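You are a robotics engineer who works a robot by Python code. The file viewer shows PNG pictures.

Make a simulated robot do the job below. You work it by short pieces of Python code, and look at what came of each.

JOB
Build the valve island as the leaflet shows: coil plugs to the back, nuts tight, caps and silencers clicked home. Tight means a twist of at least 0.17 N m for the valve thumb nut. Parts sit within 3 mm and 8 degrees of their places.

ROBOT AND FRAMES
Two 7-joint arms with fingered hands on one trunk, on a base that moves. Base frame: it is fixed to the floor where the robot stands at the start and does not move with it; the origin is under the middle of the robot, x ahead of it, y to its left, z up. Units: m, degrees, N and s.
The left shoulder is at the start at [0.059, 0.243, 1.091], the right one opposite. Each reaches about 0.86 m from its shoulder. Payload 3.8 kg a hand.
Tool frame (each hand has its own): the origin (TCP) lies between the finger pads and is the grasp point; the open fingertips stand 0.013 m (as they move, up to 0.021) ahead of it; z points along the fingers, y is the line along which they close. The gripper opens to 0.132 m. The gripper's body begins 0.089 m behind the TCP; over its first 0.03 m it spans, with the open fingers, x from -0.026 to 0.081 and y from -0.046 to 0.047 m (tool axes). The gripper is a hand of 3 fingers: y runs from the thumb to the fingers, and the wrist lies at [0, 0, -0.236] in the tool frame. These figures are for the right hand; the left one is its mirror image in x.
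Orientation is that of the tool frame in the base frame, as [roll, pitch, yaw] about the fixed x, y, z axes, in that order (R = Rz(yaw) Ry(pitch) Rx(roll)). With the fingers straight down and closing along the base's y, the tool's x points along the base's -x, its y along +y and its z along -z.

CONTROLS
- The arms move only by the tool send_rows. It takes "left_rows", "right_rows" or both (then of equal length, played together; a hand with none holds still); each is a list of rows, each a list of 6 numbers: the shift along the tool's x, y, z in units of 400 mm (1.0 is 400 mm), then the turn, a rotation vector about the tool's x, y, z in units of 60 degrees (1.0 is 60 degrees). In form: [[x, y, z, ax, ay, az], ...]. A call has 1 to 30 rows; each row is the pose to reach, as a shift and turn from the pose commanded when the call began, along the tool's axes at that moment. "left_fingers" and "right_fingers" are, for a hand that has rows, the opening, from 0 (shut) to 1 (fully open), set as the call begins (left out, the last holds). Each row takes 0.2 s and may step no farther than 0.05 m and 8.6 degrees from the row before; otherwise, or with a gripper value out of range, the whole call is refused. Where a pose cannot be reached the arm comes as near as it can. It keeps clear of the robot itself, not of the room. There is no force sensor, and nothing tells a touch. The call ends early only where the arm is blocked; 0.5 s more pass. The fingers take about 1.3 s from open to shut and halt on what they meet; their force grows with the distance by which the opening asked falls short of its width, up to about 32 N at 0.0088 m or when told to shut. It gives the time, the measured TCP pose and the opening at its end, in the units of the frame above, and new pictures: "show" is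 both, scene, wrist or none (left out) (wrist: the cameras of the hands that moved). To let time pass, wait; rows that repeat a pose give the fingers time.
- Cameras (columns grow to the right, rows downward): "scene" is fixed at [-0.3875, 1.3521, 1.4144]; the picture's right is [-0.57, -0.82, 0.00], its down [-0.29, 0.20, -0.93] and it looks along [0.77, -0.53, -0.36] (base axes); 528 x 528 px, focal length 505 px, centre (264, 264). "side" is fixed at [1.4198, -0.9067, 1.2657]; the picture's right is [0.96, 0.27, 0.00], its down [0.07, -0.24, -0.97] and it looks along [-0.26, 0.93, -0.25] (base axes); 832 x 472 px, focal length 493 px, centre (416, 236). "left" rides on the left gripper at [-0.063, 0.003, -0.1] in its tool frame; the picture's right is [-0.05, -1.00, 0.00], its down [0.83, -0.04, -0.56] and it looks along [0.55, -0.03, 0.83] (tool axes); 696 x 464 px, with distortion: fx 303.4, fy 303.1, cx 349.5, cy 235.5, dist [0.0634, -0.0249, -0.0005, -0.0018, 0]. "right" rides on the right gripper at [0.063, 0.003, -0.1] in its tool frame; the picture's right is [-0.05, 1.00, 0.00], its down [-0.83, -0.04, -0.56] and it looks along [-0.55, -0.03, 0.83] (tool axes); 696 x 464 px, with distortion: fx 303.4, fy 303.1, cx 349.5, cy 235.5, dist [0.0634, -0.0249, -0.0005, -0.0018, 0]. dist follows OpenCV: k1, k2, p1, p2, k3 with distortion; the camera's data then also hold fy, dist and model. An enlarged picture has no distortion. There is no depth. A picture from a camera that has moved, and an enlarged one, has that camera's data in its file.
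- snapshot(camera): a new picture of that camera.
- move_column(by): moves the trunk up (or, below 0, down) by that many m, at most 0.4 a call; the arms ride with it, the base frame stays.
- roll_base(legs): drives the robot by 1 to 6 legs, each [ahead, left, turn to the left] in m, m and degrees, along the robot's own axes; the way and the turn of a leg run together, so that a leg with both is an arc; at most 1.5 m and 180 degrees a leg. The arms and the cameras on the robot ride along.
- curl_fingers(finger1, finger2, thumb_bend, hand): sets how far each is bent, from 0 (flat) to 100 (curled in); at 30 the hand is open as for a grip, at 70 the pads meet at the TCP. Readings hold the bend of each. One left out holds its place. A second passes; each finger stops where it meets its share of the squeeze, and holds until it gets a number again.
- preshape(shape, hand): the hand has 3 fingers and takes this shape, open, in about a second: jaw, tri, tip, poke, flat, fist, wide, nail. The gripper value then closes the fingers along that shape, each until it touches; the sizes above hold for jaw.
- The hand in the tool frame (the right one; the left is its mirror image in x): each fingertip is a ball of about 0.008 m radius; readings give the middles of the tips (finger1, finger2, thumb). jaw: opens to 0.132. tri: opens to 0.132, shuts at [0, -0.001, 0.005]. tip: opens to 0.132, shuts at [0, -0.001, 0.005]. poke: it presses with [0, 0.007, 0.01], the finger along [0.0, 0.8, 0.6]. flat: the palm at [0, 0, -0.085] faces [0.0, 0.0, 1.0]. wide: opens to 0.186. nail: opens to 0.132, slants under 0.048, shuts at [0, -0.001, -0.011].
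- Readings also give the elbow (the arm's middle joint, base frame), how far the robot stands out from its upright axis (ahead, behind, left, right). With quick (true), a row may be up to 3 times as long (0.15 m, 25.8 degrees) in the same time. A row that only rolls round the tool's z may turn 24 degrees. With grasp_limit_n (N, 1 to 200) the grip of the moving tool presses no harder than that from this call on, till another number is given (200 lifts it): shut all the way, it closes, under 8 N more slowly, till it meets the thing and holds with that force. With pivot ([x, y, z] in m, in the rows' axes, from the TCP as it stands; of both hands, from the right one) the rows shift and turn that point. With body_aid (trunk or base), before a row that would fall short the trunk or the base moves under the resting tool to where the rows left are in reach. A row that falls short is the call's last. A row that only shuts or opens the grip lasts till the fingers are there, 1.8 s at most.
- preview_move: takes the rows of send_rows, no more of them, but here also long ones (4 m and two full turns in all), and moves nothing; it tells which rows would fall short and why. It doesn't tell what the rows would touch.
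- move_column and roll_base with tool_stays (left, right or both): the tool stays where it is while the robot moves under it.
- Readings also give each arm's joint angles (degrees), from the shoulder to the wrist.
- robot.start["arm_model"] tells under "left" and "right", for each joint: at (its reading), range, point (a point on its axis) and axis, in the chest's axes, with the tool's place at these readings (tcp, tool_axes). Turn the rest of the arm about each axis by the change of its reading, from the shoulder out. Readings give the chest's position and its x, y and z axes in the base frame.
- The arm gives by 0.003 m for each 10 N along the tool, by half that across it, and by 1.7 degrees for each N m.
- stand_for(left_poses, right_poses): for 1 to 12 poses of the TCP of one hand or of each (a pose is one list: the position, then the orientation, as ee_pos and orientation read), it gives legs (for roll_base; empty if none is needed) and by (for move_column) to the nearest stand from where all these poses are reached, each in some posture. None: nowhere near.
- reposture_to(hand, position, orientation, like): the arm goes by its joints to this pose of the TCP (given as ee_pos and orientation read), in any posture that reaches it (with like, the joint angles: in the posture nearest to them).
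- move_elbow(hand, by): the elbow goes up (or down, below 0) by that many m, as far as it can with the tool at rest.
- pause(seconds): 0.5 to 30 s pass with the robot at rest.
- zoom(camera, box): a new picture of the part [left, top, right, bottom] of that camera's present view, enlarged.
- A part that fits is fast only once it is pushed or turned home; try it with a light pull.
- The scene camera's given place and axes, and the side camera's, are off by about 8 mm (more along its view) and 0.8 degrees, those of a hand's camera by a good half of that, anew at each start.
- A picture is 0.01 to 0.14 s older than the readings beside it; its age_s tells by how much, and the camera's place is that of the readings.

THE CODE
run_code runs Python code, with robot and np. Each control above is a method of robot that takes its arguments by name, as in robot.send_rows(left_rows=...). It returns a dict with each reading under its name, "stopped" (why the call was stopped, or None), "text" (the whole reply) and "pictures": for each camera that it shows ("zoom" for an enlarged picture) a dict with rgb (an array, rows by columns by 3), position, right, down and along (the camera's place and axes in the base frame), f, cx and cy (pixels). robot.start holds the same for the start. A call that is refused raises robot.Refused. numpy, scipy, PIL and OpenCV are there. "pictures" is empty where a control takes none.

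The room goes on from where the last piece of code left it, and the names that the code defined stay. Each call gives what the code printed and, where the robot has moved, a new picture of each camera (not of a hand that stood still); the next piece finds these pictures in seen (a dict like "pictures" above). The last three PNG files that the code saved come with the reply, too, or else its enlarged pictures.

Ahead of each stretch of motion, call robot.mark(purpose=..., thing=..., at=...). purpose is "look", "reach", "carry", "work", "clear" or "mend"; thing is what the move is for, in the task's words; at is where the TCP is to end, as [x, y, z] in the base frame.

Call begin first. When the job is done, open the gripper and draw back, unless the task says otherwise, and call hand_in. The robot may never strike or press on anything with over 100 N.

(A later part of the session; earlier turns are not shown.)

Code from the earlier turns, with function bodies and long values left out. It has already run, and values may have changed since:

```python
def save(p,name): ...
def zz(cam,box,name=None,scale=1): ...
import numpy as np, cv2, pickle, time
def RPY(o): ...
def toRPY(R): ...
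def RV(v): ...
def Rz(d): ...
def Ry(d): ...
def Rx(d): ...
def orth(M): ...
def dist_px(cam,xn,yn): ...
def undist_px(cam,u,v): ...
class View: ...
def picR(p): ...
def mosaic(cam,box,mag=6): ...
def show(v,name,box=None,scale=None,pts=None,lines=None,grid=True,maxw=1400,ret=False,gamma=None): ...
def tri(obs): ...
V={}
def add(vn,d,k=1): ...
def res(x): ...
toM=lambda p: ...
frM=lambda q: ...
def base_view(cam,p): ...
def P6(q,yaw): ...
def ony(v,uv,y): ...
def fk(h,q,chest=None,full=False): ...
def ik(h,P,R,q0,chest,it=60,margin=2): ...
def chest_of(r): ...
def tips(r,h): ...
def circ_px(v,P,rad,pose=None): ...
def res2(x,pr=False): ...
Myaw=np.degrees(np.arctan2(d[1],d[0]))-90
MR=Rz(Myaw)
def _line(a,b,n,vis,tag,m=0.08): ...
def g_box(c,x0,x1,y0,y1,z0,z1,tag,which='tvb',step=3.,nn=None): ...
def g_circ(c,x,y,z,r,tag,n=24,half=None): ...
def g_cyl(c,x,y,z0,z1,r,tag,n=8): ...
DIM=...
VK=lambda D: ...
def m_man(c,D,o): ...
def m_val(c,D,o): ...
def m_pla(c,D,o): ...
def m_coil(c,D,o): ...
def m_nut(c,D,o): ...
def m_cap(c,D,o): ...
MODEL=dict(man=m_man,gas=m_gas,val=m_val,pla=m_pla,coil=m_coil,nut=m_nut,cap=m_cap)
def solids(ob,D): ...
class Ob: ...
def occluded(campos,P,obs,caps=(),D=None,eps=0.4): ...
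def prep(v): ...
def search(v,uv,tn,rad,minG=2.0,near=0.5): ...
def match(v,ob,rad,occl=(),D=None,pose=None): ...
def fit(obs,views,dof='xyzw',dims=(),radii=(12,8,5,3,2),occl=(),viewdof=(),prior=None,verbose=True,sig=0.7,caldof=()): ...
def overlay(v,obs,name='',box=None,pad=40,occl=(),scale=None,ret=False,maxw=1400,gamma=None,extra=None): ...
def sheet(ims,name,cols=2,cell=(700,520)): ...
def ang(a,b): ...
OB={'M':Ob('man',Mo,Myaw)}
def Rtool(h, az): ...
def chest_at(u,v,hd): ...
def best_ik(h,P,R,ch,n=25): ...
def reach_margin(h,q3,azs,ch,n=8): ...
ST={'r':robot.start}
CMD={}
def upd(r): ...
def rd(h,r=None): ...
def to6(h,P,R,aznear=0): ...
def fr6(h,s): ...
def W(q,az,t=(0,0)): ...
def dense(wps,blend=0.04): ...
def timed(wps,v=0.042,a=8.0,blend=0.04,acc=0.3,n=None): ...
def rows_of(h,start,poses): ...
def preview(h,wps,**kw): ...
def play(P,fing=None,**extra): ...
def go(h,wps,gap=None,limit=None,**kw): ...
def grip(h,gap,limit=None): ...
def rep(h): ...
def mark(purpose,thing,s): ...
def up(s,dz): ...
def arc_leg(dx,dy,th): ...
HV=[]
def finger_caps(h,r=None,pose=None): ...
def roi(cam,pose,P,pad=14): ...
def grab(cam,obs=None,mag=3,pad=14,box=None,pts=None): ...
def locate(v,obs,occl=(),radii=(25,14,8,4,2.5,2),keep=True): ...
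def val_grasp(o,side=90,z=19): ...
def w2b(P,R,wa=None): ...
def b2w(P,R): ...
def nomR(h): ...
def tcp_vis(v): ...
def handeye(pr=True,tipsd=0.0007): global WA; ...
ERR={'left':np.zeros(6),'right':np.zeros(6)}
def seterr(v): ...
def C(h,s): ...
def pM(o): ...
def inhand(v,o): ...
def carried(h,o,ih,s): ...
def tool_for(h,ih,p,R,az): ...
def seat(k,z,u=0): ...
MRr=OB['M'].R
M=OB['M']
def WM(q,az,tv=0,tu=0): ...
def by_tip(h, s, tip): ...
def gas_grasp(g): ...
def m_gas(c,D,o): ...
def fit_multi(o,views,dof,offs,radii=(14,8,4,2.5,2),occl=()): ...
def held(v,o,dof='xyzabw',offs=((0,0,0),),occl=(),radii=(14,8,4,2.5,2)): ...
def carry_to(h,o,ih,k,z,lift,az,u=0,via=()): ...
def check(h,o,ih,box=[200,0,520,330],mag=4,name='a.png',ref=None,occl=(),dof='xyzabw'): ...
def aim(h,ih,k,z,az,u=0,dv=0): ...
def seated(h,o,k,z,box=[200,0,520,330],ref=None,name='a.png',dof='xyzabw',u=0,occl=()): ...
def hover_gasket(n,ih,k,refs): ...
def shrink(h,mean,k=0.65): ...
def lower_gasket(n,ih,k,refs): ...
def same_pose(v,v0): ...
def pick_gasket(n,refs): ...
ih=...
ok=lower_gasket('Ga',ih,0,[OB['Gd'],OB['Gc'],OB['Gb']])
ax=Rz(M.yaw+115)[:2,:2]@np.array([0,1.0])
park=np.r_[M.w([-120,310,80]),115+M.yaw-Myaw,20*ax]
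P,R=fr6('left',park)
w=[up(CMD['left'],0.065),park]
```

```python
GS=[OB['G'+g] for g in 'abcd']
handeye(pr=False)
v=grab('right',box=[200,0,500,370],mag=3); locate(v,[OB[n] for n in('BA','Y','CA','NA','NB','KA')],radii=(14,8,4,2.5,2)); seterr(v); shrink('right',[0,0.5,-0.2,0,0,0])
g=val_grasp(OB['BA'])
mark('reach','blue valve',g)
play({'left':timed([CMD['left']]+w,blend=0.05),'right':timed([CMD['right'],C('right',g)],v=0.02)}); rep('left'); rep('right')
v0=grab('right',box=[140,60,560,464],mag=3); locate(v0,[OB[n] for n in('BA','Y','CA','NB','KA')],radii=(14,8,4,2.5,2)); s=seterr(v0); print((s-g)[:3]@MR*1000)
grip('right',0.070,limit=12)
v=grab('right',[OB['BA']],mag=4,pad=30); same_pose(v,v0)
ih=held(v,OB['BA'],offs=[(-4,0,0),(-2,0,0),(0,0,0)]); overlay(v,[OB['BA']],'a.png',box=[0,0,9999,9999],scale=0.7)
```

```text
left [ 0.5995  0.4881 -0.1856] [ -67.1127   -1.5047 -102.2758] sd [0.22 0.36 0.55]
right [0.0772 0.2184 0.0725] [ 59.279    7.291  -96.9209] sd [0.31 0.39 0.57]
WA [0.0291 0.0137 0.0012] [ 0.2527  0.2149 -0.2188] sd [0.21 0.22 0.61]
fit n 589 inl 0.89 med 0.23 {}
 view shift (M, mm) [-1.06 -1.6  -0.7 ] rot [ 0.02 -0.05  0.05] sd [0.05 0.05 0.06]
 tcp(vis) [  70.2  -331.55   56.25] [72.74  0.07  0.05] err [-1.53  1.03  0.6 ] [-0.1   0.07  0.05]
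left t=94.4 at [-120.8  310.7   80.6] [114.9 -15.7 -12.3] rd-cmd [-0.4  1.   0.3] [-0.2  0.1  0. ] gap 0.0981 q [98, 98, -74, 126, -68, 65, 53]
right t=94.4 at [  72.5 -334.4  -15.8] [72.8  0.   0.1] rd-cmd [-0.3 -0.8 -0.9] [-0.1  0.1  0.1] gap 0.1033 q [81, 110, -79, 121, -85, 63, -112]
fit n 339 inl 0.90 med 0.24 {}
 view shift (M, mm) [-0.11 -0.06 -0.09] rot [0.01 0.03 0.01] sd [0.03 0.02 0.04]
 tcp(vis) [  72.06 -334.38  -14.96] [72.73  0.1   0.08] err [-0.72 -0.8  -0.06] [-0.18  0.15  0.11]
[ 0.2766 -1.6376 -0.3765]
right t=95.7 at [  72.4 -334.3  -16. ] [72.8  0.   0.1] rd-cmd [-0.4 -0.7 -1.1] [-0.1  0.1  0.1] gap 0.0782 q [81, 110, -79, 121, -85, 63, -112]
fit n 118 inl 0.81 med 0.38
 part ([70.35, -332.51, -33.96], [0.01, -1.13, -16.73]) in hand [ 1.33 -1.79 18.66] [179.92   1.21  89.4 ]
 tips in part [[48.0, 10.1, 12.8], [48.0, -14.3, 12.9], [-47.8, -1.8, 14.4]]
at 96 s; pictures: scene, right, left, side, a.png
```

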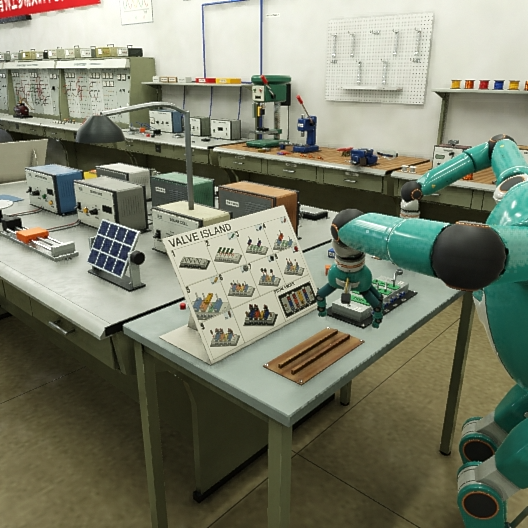

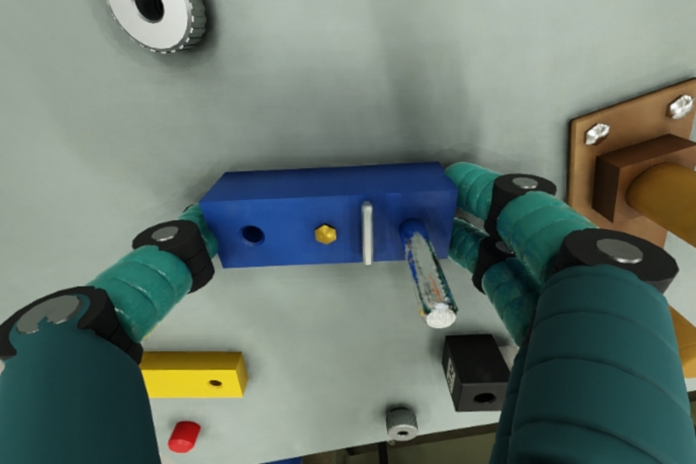

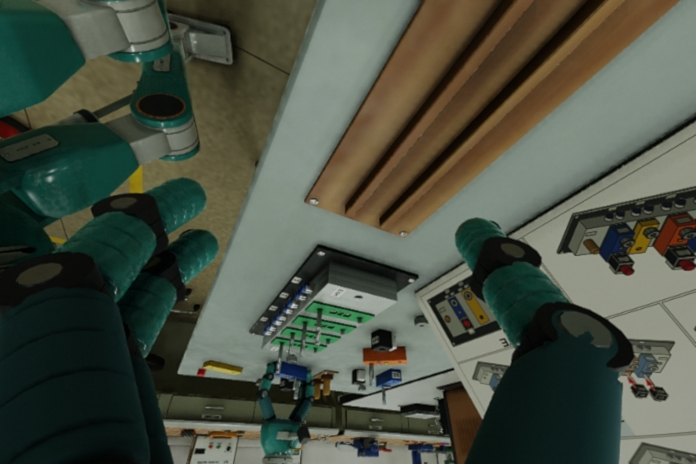

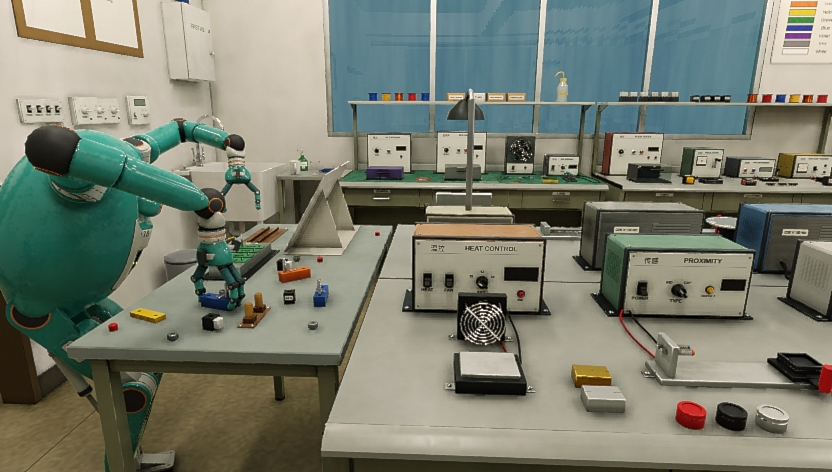

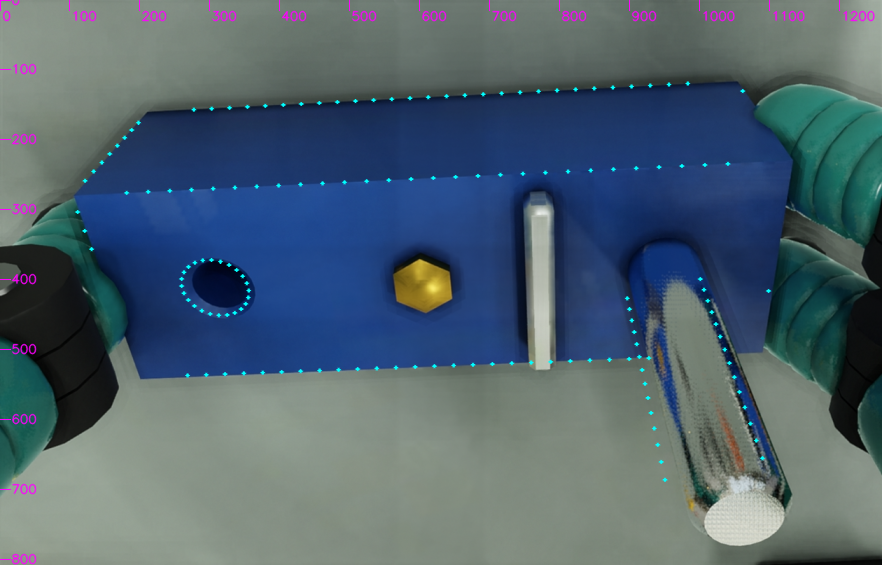

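```python
lib=r'''
DIM.update(vtr=3.3,vsh=40,vbx=13,vbw=1.5,vbl=12,vbh=3)
def m_val(c,D,o):
    out=g_box(c,-D['vL']/2,D['vL']/2,-D['vW']/2,D['vW']/2,0,D['vH'],'v',nn=(28,10,8))
    if not o.get('nut'): out+=g_circ(c,-D['hp']/2,0,D['vH'],D['vhr'],'vh')
    if not o.get('coil'): out+=g_cyl(c,D['vsx'],0,D['vH']+2,D['vH']+D['vsh']-3,D['vsr'],'stem',14)
    if not o.get('cap'): out+=g_circ(c,D['vsx'],0,D['vH']+D['vsh'],D['vtr'],'vtop',28)
    return out
MODEL['val']=m_val
def finger_caps(h,r=None,pose=None):
    r=r or ST['r']; P,R=pose or rd(h,r); caps=[]
    for i,t in enumerate(np.array(r[h+'_fingertips'])):
        s=1 if i<2 else -1; y=abs(t[1])
        sl=np.interp(y,[0.004,0.045,0.06,0.075],[0.012,0.007,0.002,-0.004]) if i<2 else np.interp(y,[0.004,0.05,0.075],[0.008,0.001,-0.004])
        dip=np.array([t[0],s*(y+sl),t[2]-0.018]); base=np.array([t[0],s*0.028,-0.088])
        pip=np.array([t[0],s*np.interp(y,[0.004,0.045,0.075],[0.028,0.052,0.060]),-0.040])
        caps+=[(P+R@t,P+R@dip,0.0085),(P+R@dip,P+R@pip,0.0115),(P+R@pip,P+R@base,0.014)]
    return caps
'''
open('lib9.py','w').write(lib); exec(lib)
o=Ob('val',frM([0.0718,-0.3327,-0.0336]),Myaw-17.2)
fit([o],[V['r2'],v0,V['r0'],V['sc0'],V['sd0']],'xyzw',dims=['vtr','vsh','vsx','vhr','vsr'],radii=(14,8,4,3,2)); print(pM(o))
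OB['BA']=o.copy(); v.caps=finger_caps('right')
ih=held(v,OB['BA'],offs=[(-4,0,0),(-2,0,0),(-1,0,0)])
P,R=tcp_vis(v)
overlay(v,[OB['BA']],'a.png',box=[0,0,9999,9999],scale=0.9,extra=[circ_px(v,x,r_) for a,b,r_ in v.caps for x in(a,b)])
```

```text
fit n 952 inl 0.95 med 0.21 {'vtr': np.float64(3.4), 'vsh': np.float64(40.04), 'vsx': np.float64(27.96), 'vhr': np.float64(4.14), 'vsr': np.float64(4.47)}
([71.41, -332.71, -33.92], [0.0, 0.0, -17.21])
fit n 162 inl 0.96 med 0.15
 part ([70.6, -332.51, -33.79], [-0.01, 0.0, -17.26]) in hand [ 1.4  -1.55 18.5 ] [179.9    0.08  89.92]
 tips in part [[47.4, 10.4, 13.5], [47.7, -14.0, 13.7], [-48.3, -2.4, 13.3]]
at 96 s; pictures: a.png
```

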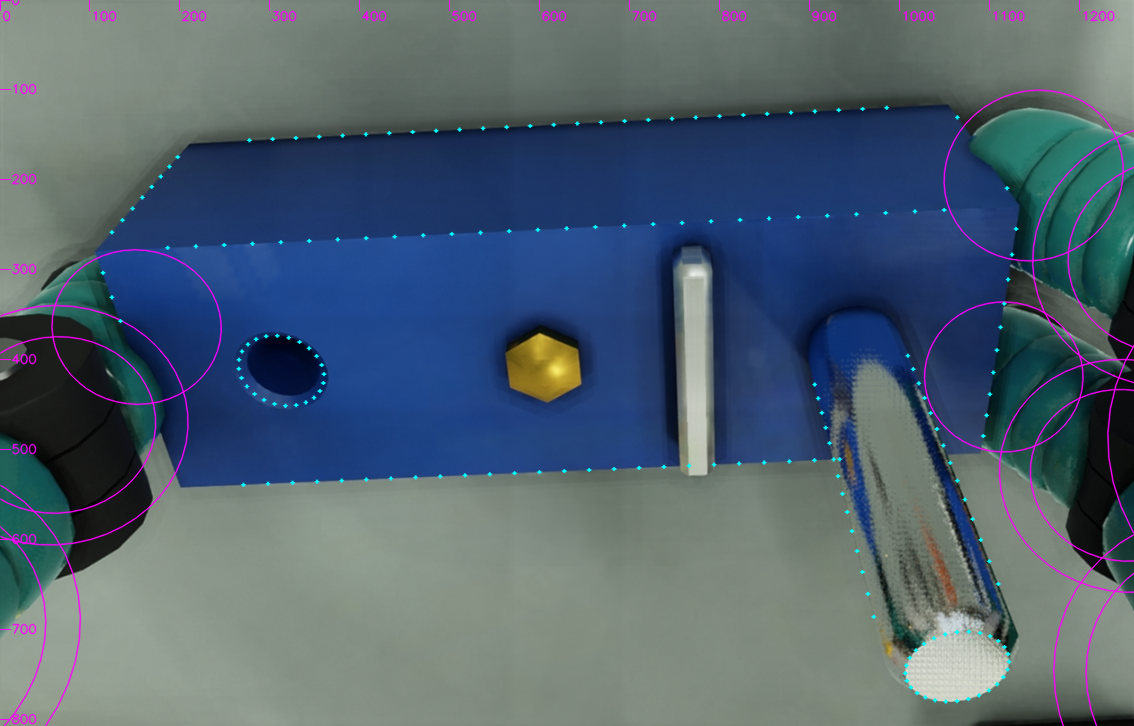

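```python
ERR['right']=np.r_[MR@[-0.0008,0.0,0.0001],-0.1,0.1,0.1]
w=carry_to('right',OB['BA'],ih,3,50,0.012,90)
r=preview('right',w+[up(w[-1],-0.047)],blend=[0.045,0.012,0.001])
if 'every row' in r['text']:
    mark('carry','blue valve',w[-1]); go('right',w,blend=[0.05,0.012],v=[0.025,0.04,0.015])
    v,ih=check('right',OB['BA'],ih,ref=GS,box=[180,0,520,340]); print('holes',M.l(OB['BA'].w([-28,0,0])),M.l(OB['BA'].w([28,0,0])))
```

```text
right 13 every row is in reach
right fingertips at the last pose, as now bent (base frame): [[0.579, 0.303, 0.851], [0.584, 0.28, 0.851], [0.488, 0.27, 0.851]]
right t=98.8 at [  1.5 -73.7  67.5] [90.   0.1 -0.1] rd-cmd [-0.9 -0.2 -1.2] [-0.1  0.1 -0.1] gap 0.0771 q [102, 72, -67, 129, -83, 89, -79]
fit n 409 inl 0.94 med 0.27 {}
 view shift (M, mm) [-0.65  0.02  0.01] rot [ 0.19 -0.01  0.08] sd [0.12 0.1  0.04]
 tcp(vis) [  1.58 -73.64  69.11] [89.98  0.3   0.09] err [-0.88 -0.1   0.38] [-0.11  0.32  0.08]
fit n 164 inl 0.99 med 0.13
 part ([-0.36, -71.97, 50.22], [0.04, -0.07, -0.04]) in hand [ 1.46 -1.86 18.55] [179.73   0.09  89.95]
 tips in part [[47.7, 10.3, 13.6], [48.0, -14.1, 13.7], [-48.0, -2.5, 13.3]]
holes [-28.3641 -71.9488  50.1871] [ 27.6358 -71.986   50.2589]
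at 99 s; pictures: scene, right, side, a.png
```

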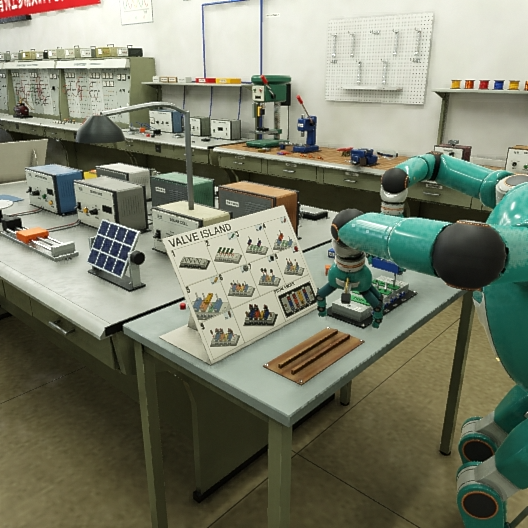

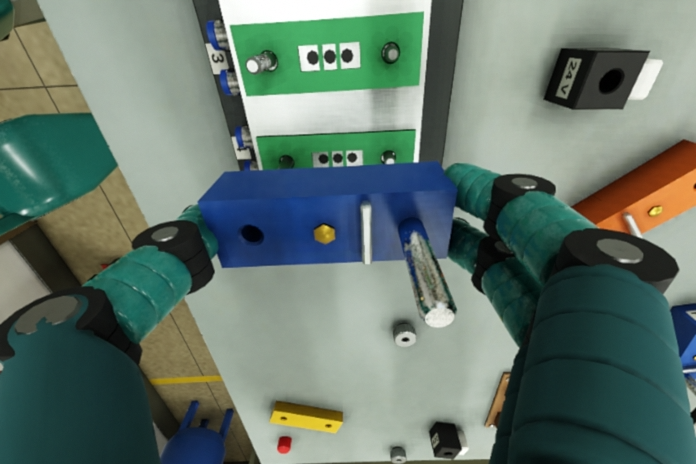

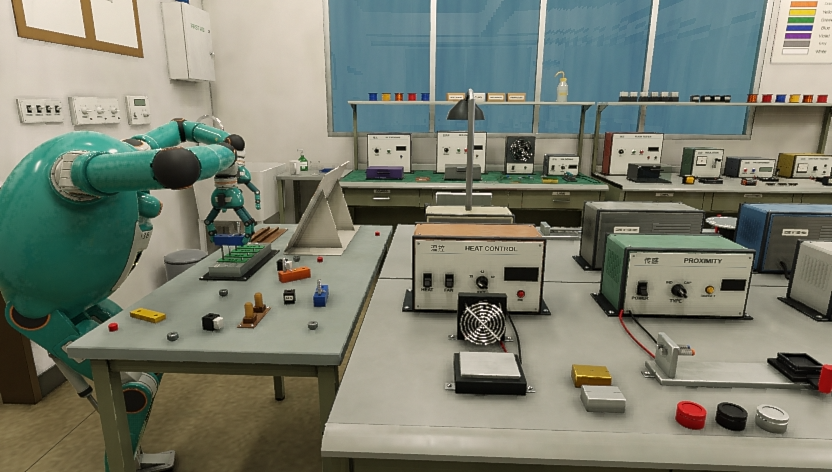

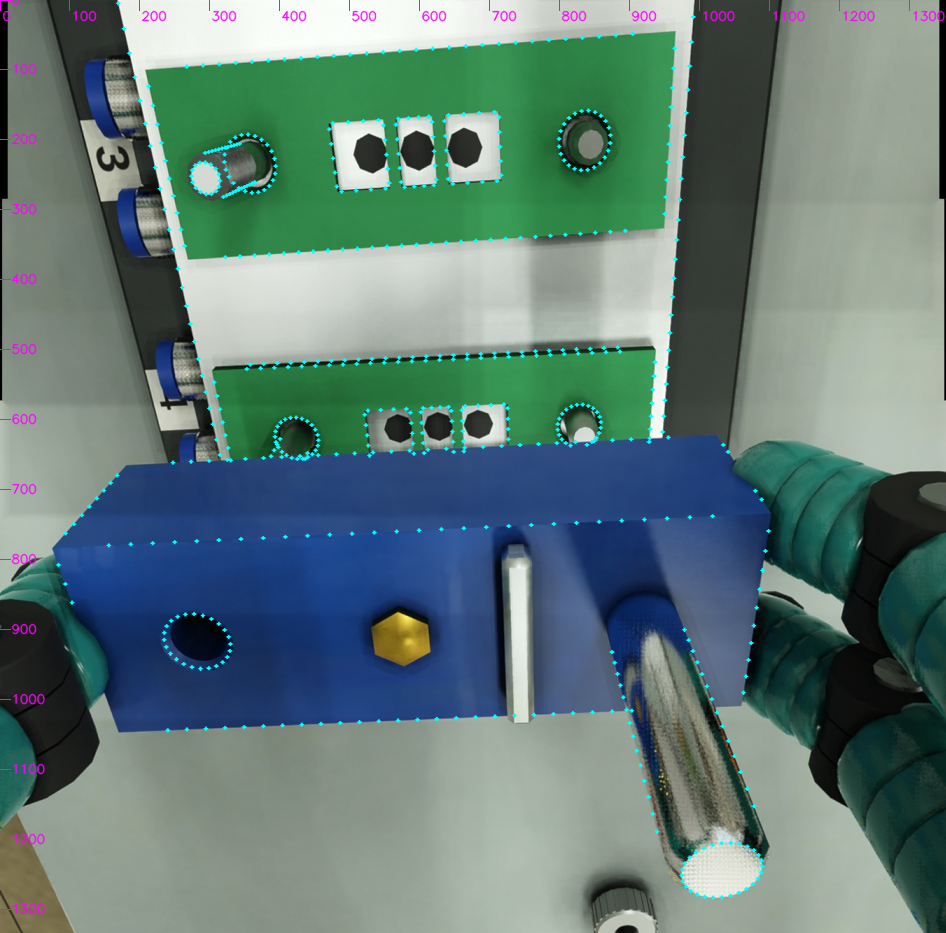

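```python
def lower_block(n,ih,k,refs,az=90,box=[180,0,520,340]):
    top=46 if k!=2 else 32
    shrink('right',[-0.6,0,0.1,-0.1,0.15,0.1])
    w=[aim('right',ih,k,top+2,az),aim('right',ih,k,top-4,az),aim('right',ih,k,13,az),aim('right',ih,k,2.6,az)]
    mark('carry',THING[n],w[-1]); go('right',w,blend=0.001,v=[0.002,0.004,0.009,0.005])
    v,ih2=check('right',OB[n],ih,ref=refs,mag=3,box=box)
    q=pM(OB[n]); good=abs(q[0][2]-3)<1.5 and abs(q[1][1])<1.5 and abs(q[1][0])<2.5
    if good:
        mark('clear',THING[n],w[-1]); grip('right',0.102)
        seated('right',OB[n],k,3,ref=refs,box=box)
        M.o['z0'][k]=29 if k!=2 else 15
    return good
THING=dict(BA='blue valve',BB='blue valve',O='orange valve',Y='yellow blank plate')
print(lower_block('BA',ih,3,GS[:3]))
```

```text
right t=101.3 at [  2.  -73.2  20. ] [90.   0.2 -0.1] rd-cmd [-0.7  0.4 -1.2] [-0.1  0.2 -0.1] gap 0.0773 q [97, 70, -71, 129, -91, 85, -79]
fit n 315 inl 0.96 med 0.23 {}
 view shift (M, mm) [-0.28  0.25 -0.64] rot [-0.13  0.01 -0.02] sd [0.06 0.04 0.03]
 tcp(vis) [  1.57 -73.12  21.48] [89.88  0.18  0.04] err [-1.17  0.48  0.27] [-0.25  0.2  -0.02]
fit n 171 inl 0.92 med 0.19
 part ([-0.35, -71.5, 2.72], [-0.1, -0.03, -0.15]) in hand [ 1.45 -1.85 18.42] [179.72   0.03  89.96]
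 tips in part [[47.7, 10.4, 13.5], [47.9, -14.0, 13.6], [-48.0, -2.5, 13.1]]
right t=102.7 at [  2.  -73.5  19.8] [90.   0.2 -0.1] rd-cmd [-0.8  0.1 -1.4] [-0.1  0.2 -0.1] gap 0.1027 q [97, 70, -71, 129, -91, 85, -79]
fit n 313 inl 0.96 med 0.23 {}
 view shift (M, mm) [-0.23  0.26 -0.76] rot [-0.14  0.05 -0.01] sd [0.05 0.03 0.02]
 tcp(vis) [  1.55 -73.37  21.3 ] [89.87  0.14  0.04] err [-1.2   0.23  0.09] [-0.26  0.16 -0.02]
fit n 182 inl 0.97 med 0.16
seated ([-0.42, -71.57, 2.83], [-0.07, 0.06, -0.15])
True
at 103 s; pictures: scene, right, side, a.png
```

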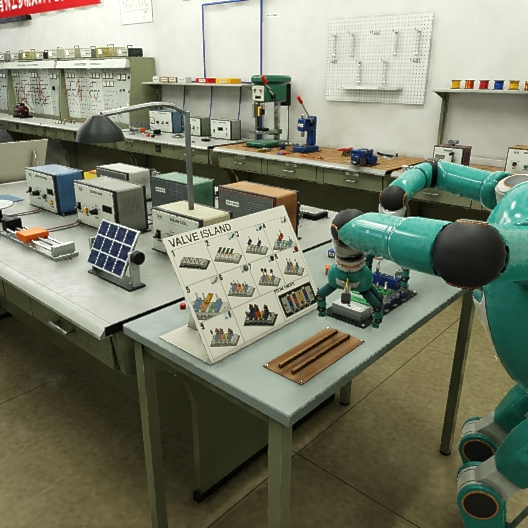

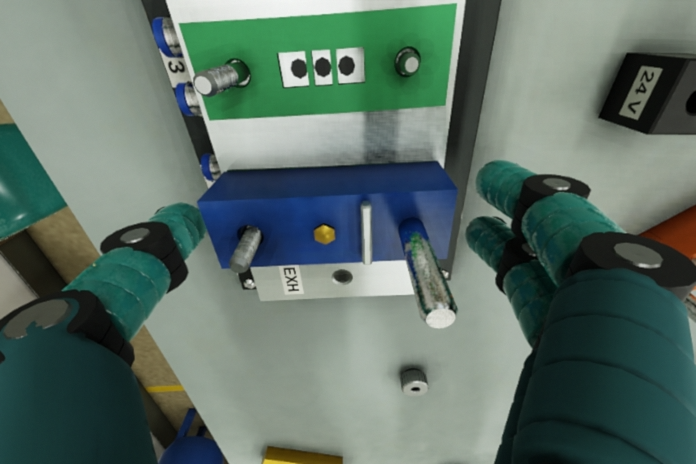

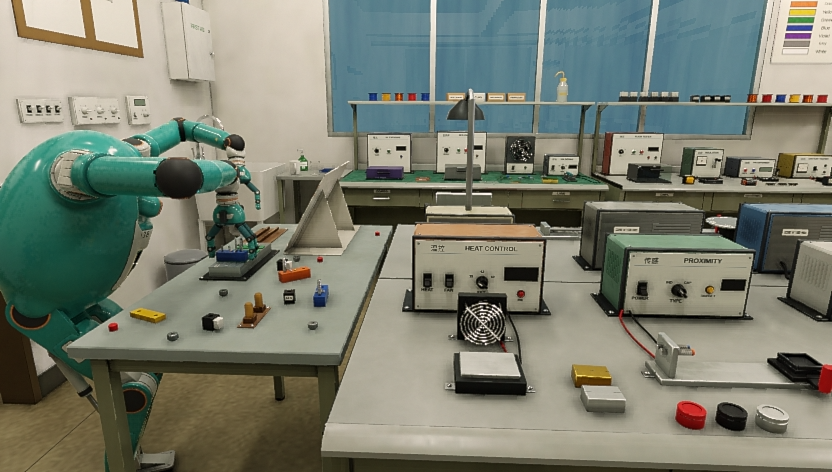

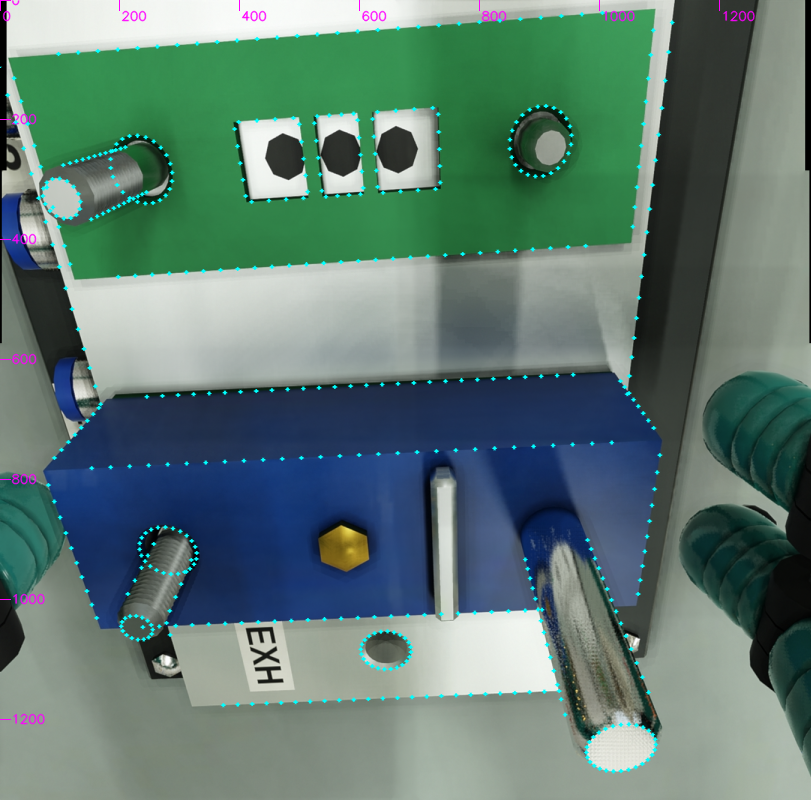

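```python
ERR['right']=np.r_[MR@[-0.0008,0.0,0.0001],-0.1,0.1,0.1]
g=val_grasp(OB['BB']); print(g[3])
a=up(CMD['right'],0.075); w=[a,up(C('right',g),0.075),C('right',g)]
preview('right',w,blend=[0.02,0.04])
preview('right',w+[up(w[-1],0.115),WM([0,72,100],90),WM([0,72,22],90)],blend=0.002)
```

```text
7.016632141408735
right 17 every row is in reach
right fingertips at the last pose, as now bent (base frame): [[0.912, 0.099, 0.813], [0.89, 0.091, 0.813], [0.86, 0.206, 0.814]]
right 30 every row is in reach
right fingertips at the last pose, as now bent (base frame): [[0.557, 0.447, 0.85], [0.562, 0.424, 0.85], [0.443, 0.409, 0.851]]
at 103 s; pictures: scene, side
```

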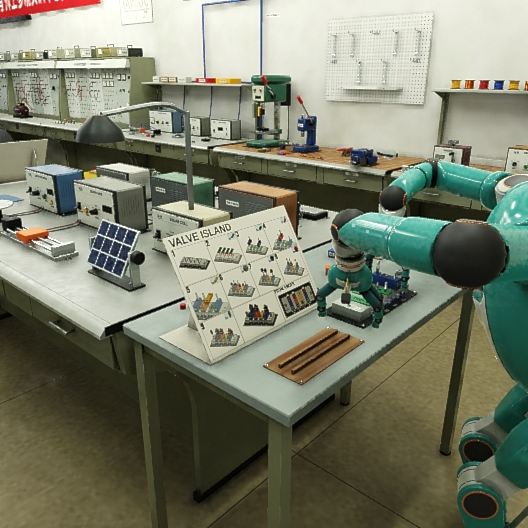

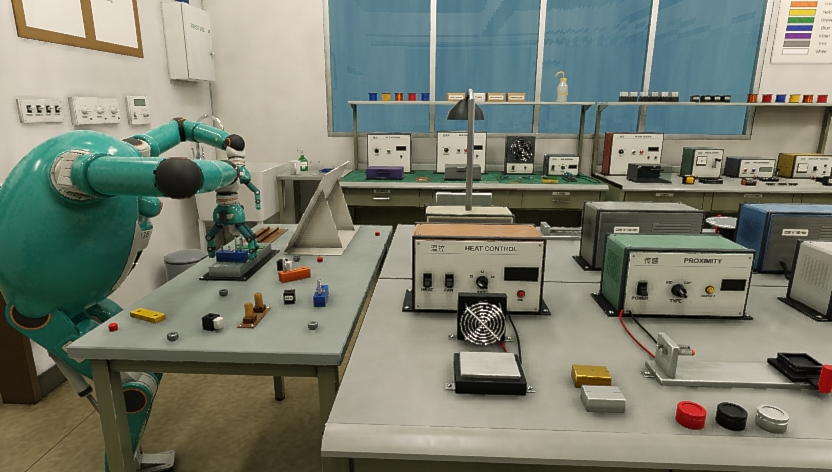

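```python
def approach(h,g,first,over,gap,thing,blend=(0.02,0.035),via=(),vfin=0.02):
    a=up(CMD[h],first); w=[a]+list(via)+[up(C(h,g),over),C(h,g)]
    mark('reach',thing,g); return go(h,w,gap=gap,blend=[blend[0]]+[0.06]*len(via)+[blend[1]],v=[0.03]+[0.042]*(len(via)+1)+[vfin])
def close_on(h,n,g,refs,gap,limit,tol=(1.6,1.6,1.5),box=[140,0,560,464],offs=((-3,0,0),(-1.5,0,0),(0,0,0)),dof='xyzabw',occl=()):
    o=OB[n]
    def look():
        v=grab(h,box=box,mag=3); locate(v,refs+[o],radii=(20,10,5,3,2),keep=len(refs)>0,occl=occl); s=seterr(v)
        d=(s[:3]-g[:3])@fr6(h,g)[1]*1000; print('off (tool axes)',d); return v,d
    v0,d=look()
    if np.any(np.abs(d)>tol):
        shrink(h,[-0.5,0,0,0,0,0],0.75); go(h,[C(h,g)],v=0.004); v0,d=look()
    grip(h,gap,limit=limit)
    v=grab(h,[o],mag=4,pad=30); same_pose(v,v0)
    ih=held(v,o,dof,offs=offs); overlay(v,[o],'a.png',box=[0,0,9999,9999],scale=0.6); return ih
approach('right',g,0.075,0.08,0.104,'blue valve')
ih=close_on('right','BB',g,[OB['CB'],OB['BA'],M],0.070,12,tol=(1.6,4,2))
```

```text
right t=107.0 at [ 309.1 -277.9  -16.2] [ 7.1 -0.1 -0.1] rd-cmd [-0.2 -0.1 -1.5] [-0.  0. -0.] gap 0.1045 q [92, 69, -72, 53, -85, 82, -72]
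fit n 275 inl 0.96 med 0.28 {}
 view shift (M, mm) [-0.95  0.24  0.35] rot [-0.07 -0.03 -0.07] sd [0.03 0.05 0.03]
 tcp(vis) [ 308.42 -278.12  -14.19] [ 7.17 -0.04 -0.16] err [-0.88 -0.27  0.48] [ 0.05  0.06 -0.06]
off (tool axes) [-0.1162  0.253  -0.3795]
right t=108.3 at [ 309.2 -278.1  -16.6] [ 7.1 -0.1 -0.1] rd-cmd [-0.1 -0.3 -1.9] [-0.  0. -0.] gap 0.0773 q [92, 69, -72, 53, -85, 82, -72]
fit n 159 inl 0.97 med 0.20
 part ([307.66, -276.15, -33.45], [0.03, 0.0, -83.0]) in hand [-0.22 -2.29 18.91] [179.89  -0.1   90.1 ]
 tips in part [[46.5, 12.7, 13.7], [48.0, -11.5, 13.3], [-48.1, 0.6, 15.3]]
at 108 s; pictures: scene, right, side, a.png
```

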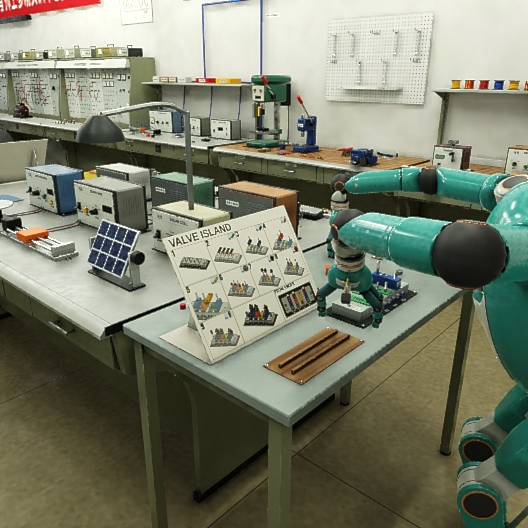

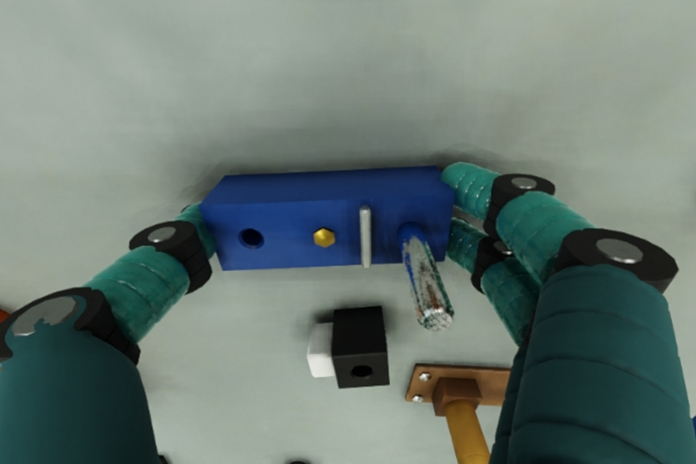

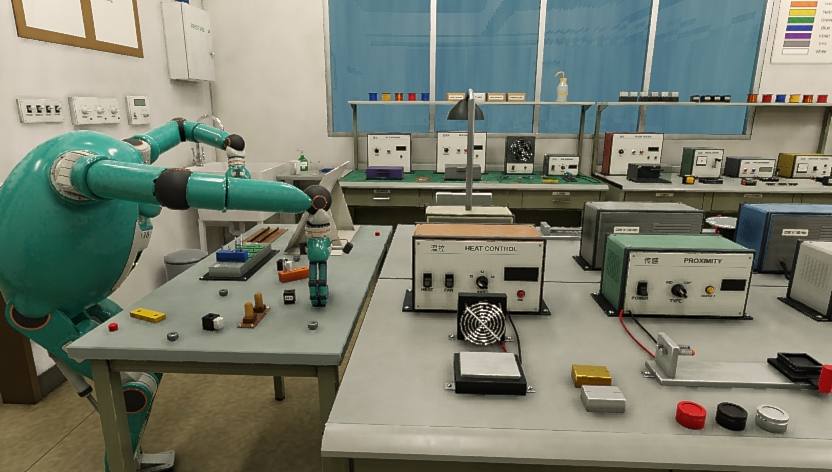

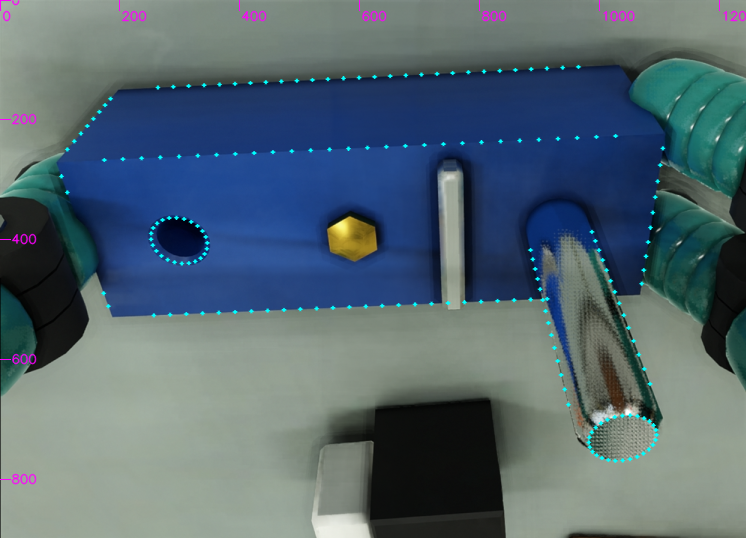

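```python
def hover_block(n,ih,k,refs,lift=0.012,az=90,via=(),box=[180,0,520,340]):
    ERR['right']=np.r_[MR@[-0.0009,0.0,0.0002],-0.1,0.15,0.05]
    top=46 if k!=2 else 32
    w=carry_to('right',OB[n],ih,k,top+4,lift,az,via=via)
    r=preview('right',w+[up(w[-1],-top/1000)],blend=0.002)
    if 'every row' not in r['text']: return None
    mark('carry',THING[n],w[-1]); go('right',w,blend=[0.045]+[0.05]*len(via)+[0.012],v=[0.025]+[0.04]*(len(via)+1)+[0.015])
    v,ih=check('right',OB[n],ih,ref=refs,box=box,name='b.png'); print('holes',M.l(OB[n].w([-28,0,0])),M.l(OB[n].w([28,0,0]))); return ih
ih=hover_block('BB',ih,0,GS+[OB['BA']])
```

```text
right 19 every row is in reach
right fingertips at the last pose, as now bent (base frame): [[0.546, 0.445, 0.852], [0.551, 0.422, 0.852], [0.455, 0.412, 0.853]]
right t=112.4 at [ 3.  71.7 67.4] [90.1 -0.2  0.1] rd-cmd [-0.1 -0.3 -1.6] [-0.2 -0.2  0.3] gap 0.0771 q [111, 45, -72, 107, -86, 91, -74]
fit n 605 inl 0.95 med 0.29 {}
 view shift (M, mm) [-0.57 -0.07 -0.06] rot [-0.02 -0.04 -0.03] sd [0.08 0.05 0.05]
 tcp(vis) [ 2.28 71.48 68.28] [90.09 -0.2  -0.05] err [-0.78 -0.6  -0.78] [-0.17 -0.18  0.07]
fit n 161 inl 0.97 med 0.20
 part ([0.07, 71.58, 49.06], [-0.33, 0.05, -0.06]) in hand [ 0.06 -2.31 18.88] [179.88  -0.06  90.09]
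 tips in part [[46.6, 12.4, 13.7], [48.0, -11.8, 13.2], [-48.1, 0.3, 15.3]]
holes [-27.9342  71.6133  49.0892] [28.0658 71.5536 49.0356]
at 112 s; pictures: scene, right, side, b.png
```

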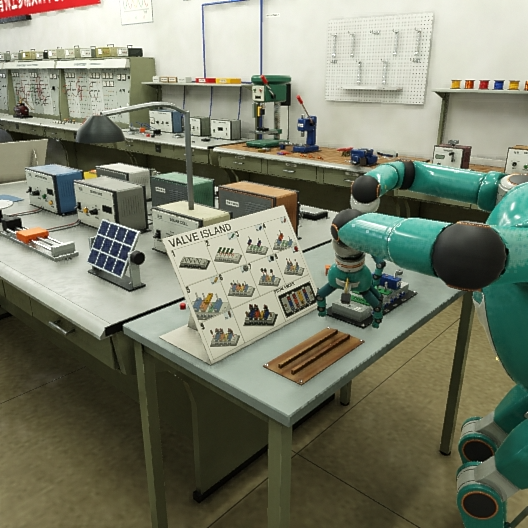

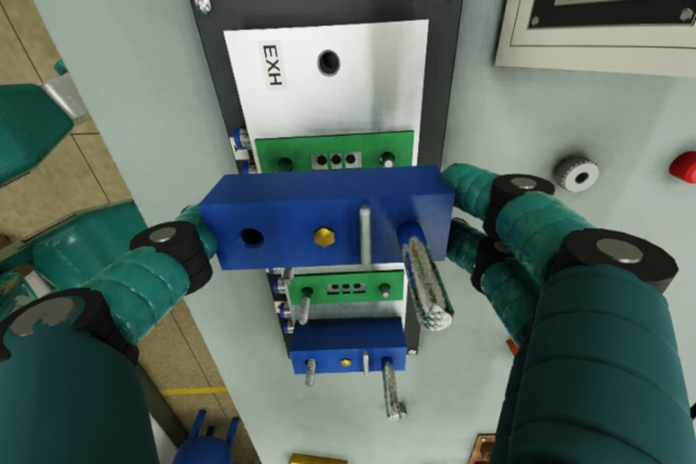

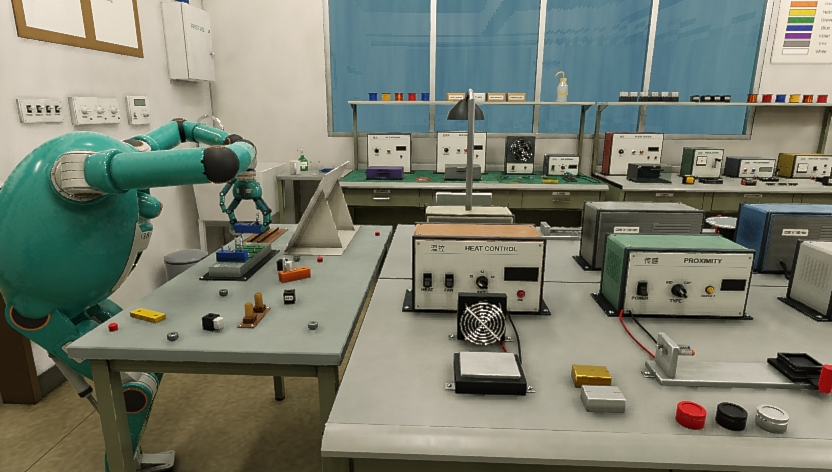

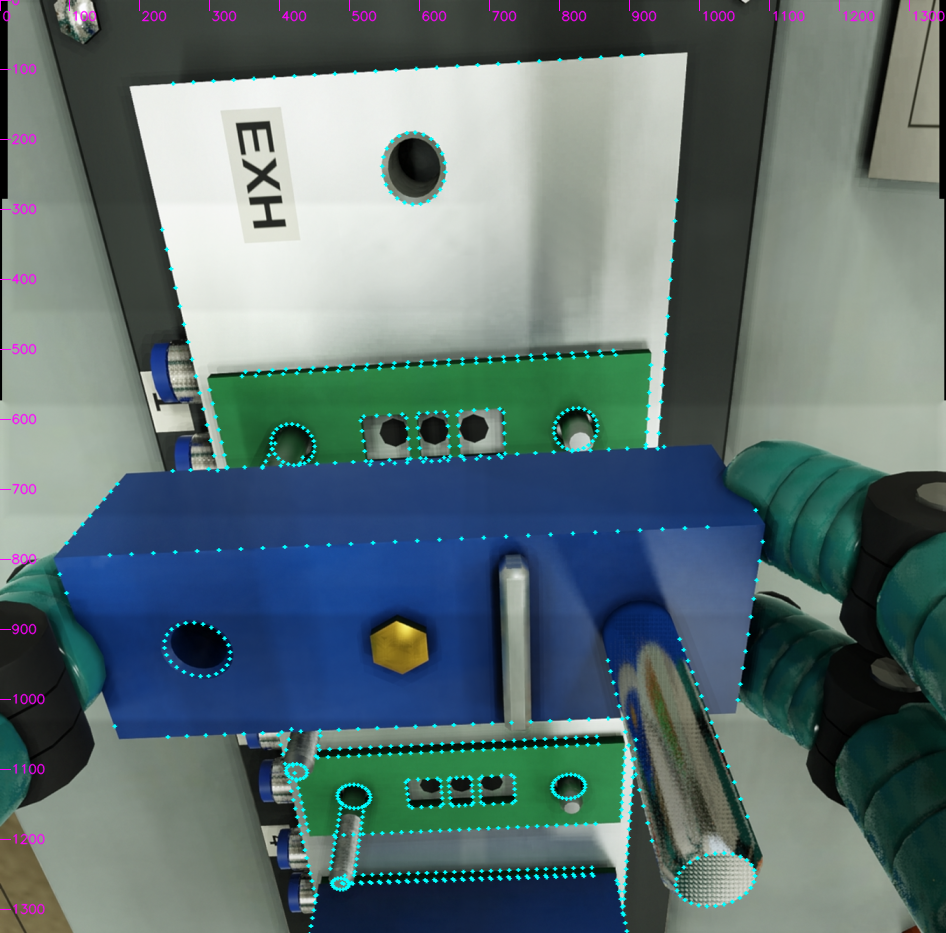

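```python
ok=lower_block('BB',ih,0,GS[1:]+[OB['BA']]); print(ok)
if ok:
    ERR['right']=np.r_[MR@[-0.0008,-0.0002,0.0001],-0.1,0.05,0.0]
    g=val_grasp(OB['O']); print(g[3])
    r=preview('right',[up(CMD['right'],0.075),up(g,0.08),g,up(g,0.11),WM([0,24,95],90),WM([0,24,22],90)],blend=0.002)
    if 'every row' in r['text']:
        approach('right',g,0.075,0.085,0.104,'orange valve')
        ih=close_on('right','O',g,[OB['CC'],OB['BA'],OB['BB'],OB['ND'],M],0.070,12,tol=(1.6,4,2))
```

```text
right t=114.7 at [ 1.6 71.8 21.6] [90.   0.3 -0.3] rd-cmd [-1.3 -0.4 -0.7] [-0.3  0.1 -0.2] gap 0.0771 q [107, 44, -75, 107, -91, 88, -74]
fit n 328 inl 0.97 med 0.26 {}
 view shift (M, mm) [-1.44  0.25 -0.87] rot [-0.04 -0.06 -0.01] sd [0.06 0.05 0.05]
 tcp(vis) [ 1.89 72.33 22.11] [90.06  0.28 -0.32] err [-1.03  0.15 -0.18] [-0.24  0.09 -0.21]
fit n 169 inl 0.89 med 0.26
 part ([-0.2, 72.51, 2.93], [-0.07, -0.31, -0.09]) in hand [ 0.   -2.3  18.82] [179.73  -0.07  90.09]
 tips in part [[46.6, 12.4, 13.6], [48.0, -11.8, 13.1], [-48.1, 0.4, 15.3]]
right t=116.1 at [ 1.8 72.1 21.2] [90.   0.3 -0.3] rd-cmd [-1.1 -0.1 -1.1] [-0.3  0.1 -0.2] gap 0.1021 q [107, 44, -75, 107, -91, 88, -74]
fit n 219 inl 0.81 med 0.30 {}
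 view shift (M, mm) [-0.1   0.67 -1.18] rot [-0.03  0.12 -0.04] sd [0.07 0.08 0.08]
 tcp(vis) [ 3.62 72.41 22.54] [90.07  0.25 -0.29] err [0.7  0.23 0.25] [-0.23  0.05 -0.18]
fit n 151 inl 0.82 med 0.47
seated ([1.43, 73.03, 3.14], [0.45, -1.64, 0.78])
True
-50.03628319693408
right 30 every row is in reach
right fingertips at the last pose, as now bent (base frame): [[0.566, 0.4, 0.85], [0.572, 0.377, 0.85], [0.453, 0.362, 0.852]]
right t=121.6 at [ 198.  -123.4  -16.3] [-49.9  -0.1  -0. ] rd-cmd [ 0.8 -1.2 -1.6] [ 0.  -0.1 -0. ] gap 0.104 q [98, 69, -78, 88, -88, 79, 22]
fit n 391 inl 0.88 med 0.38 {}
 view shift (M, mm) [0.38 0.14 1.15] rot [-0.08 -0.01 -0.09] sd [0.04 0.02 0.03]
 tcp(vis) [ 198.01 -123.02  -13.43] [-50.04  -0.22  -0.07] err [ 0.86 -0.84  1.24] [-0.11 -0.17 -0.07]
off (tool axes) [ 1.5522 -0.8588 -1.1369]
right t=122.9 at [ 197.9 -123.6  -16.2] [-49.9  -0.1  -0. ] rd-cmd [ 0.8 -1.4 -1.5] [ 0.  -0.1 -0. ] gap 0.0777 q [98, 69, -78, 88, -88, 79, 22]
fit n 162 inl 0.97 med 0.18
 part ([197.94, -121.22, -32.95], [-0.01, -0.02, -140.0]) in hand [-1.49 -1.33 19.17] [179.81  -0.11  89.9 ]
 tips in part [[46.9, 13.8, 14.7], [46.7, -10.5, 14.7], [-48.6, 1.5, 15.2]]
at 123 s; pictures: scene, right, side, a.png
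```

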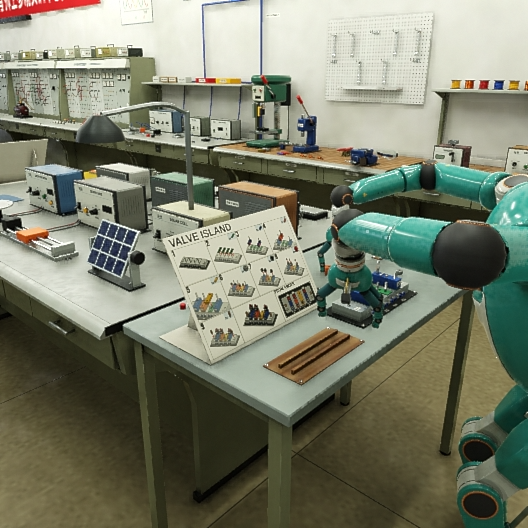

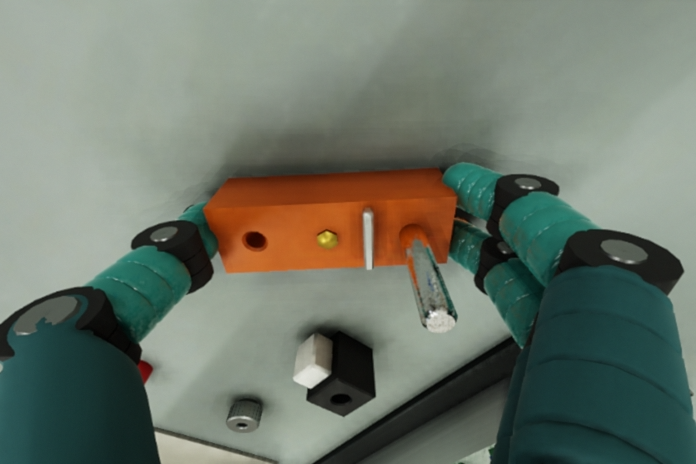

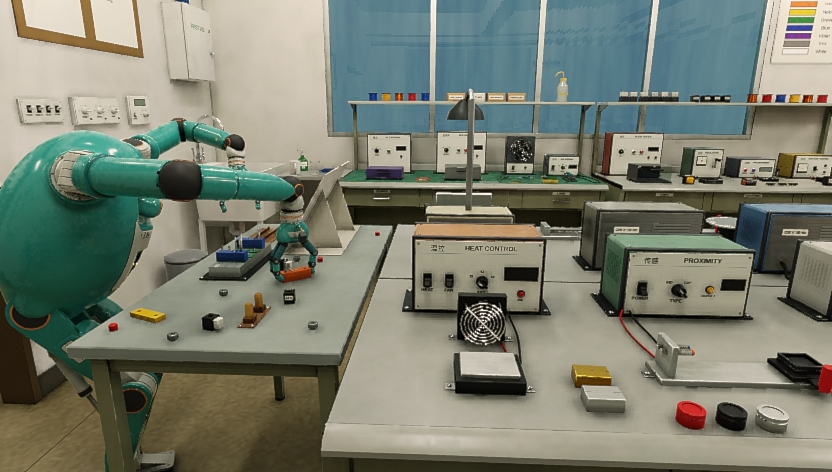

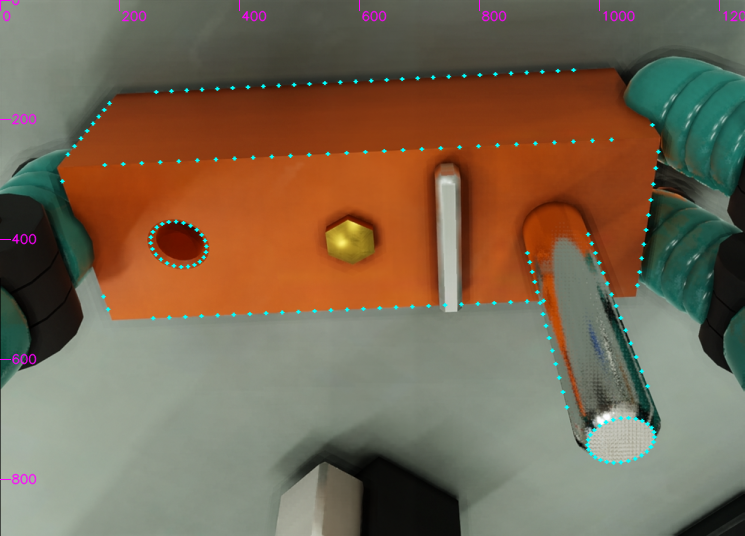

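```python
del HV[-2]
OB['BB'].p=seat(0,3); OB['BB'].R=MRr.copy()
vl=grab('left',[M,OB['BB'],OB['BA']],mag=6,pad=8)
locate(vl,[M]+GS[1:3],occl=[OB['BB'],OB['BA']],radii=(20,10,5,3,2))
fit([OB['BB'],OB['BA']],[vl],'xyzw',radii=(6,4,3,2)); print(pM(OB['BB']),pM(OB['BA']))
overlay(vl,[M,OB['BB'],OB['BA']]+GS[1:3],'a.png',maxw=1100)
def seated(h,o,k,z,box=[200,0,520,330],ref=None,name='a.png',dof='xyzabw',u=0,occl=()):
    v=grab(h,box=box,mag=3); same_pose(v,HV[-1])
    locate(v,[M]+list(ref or []),occl=[o]+list(occl),radii=(5,3,2),keep=False); seterr(v); fit_multi(o,[v],dof,[(0,0,0),(0,0,-2)],radii=(8,4,2.5,2),occl=list(occl)+list(ref or [])); print('seated',pM(o))
    overlay(v,[o,M]+list(ref or []),name,box=[0,0,9999,9999],scale=0.7,occl=occl); return v
ih=hover_block('O',ih,1,GS[1:3]+[OB['BA'],OB['BB']],lift=0.026)
```

```text
fit n 440 inl 0.93 med 0.28 {}
 view shift (M, mm) [-1.36 -0.91  0.26] rot [-0.02  0.09  0.  ] sd [0.15 0.11 0.23]
fit n 416 inl 0.96 med 0.16 {}
([-0.23, 72.27, 2.77], [0.0, 0.0, -0.1]) ([-0.3, -71.91, 2.62], [-0.07, 0.06, -0.3])
right 26 every row is in reach
right fingertips at the last pose, as now bent (base frame): [[0.557, 0.4, 0.852], [0.562, 0.376, 0.852], [0.466, 0.367, 0.853]]
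right t=128.3 at [ 2.7 27.7 67.6] [89.9  0.1 -0.1] rd-cmd [ 0.5  2.4 -1.7] [-0.2  0.1  0. ] gap 0.0767 q [108, 53, -70, 114, -86, 91, -75]
fit n 476 inl 0.87 med 0.37 {}
 view shift (M, mm) [-0.65 -0.52  0.76] rot [-0.04 -0.15  0.04] sd [0.04 0.04 0.05]
 tcp(vis) [ 2.42 26.58 68.98] [90.09  0.11 -0.14] err [ 0.27  1.26 -0.34] [ 0.03  0.05 -0.03]
fit n 164 inl 0.97 med 0.21
 part ([0.81, 25.31, 49.49], [0.15, -0.18, 0.16]) in hand [-1.4  -1.7  19.15] [-179.92    0.01   89.87]
 tips in part [[47.3, 13.7, 14.5], [47.1, -10.6, 14.7], [-48.2, 1.5, 15.3]]
holes [-27.1857  25.2323  49.3995] [28.8138 25.3873 49.572 ]
at 128 s; pictures: scene, right, side, a.png, b.png
```

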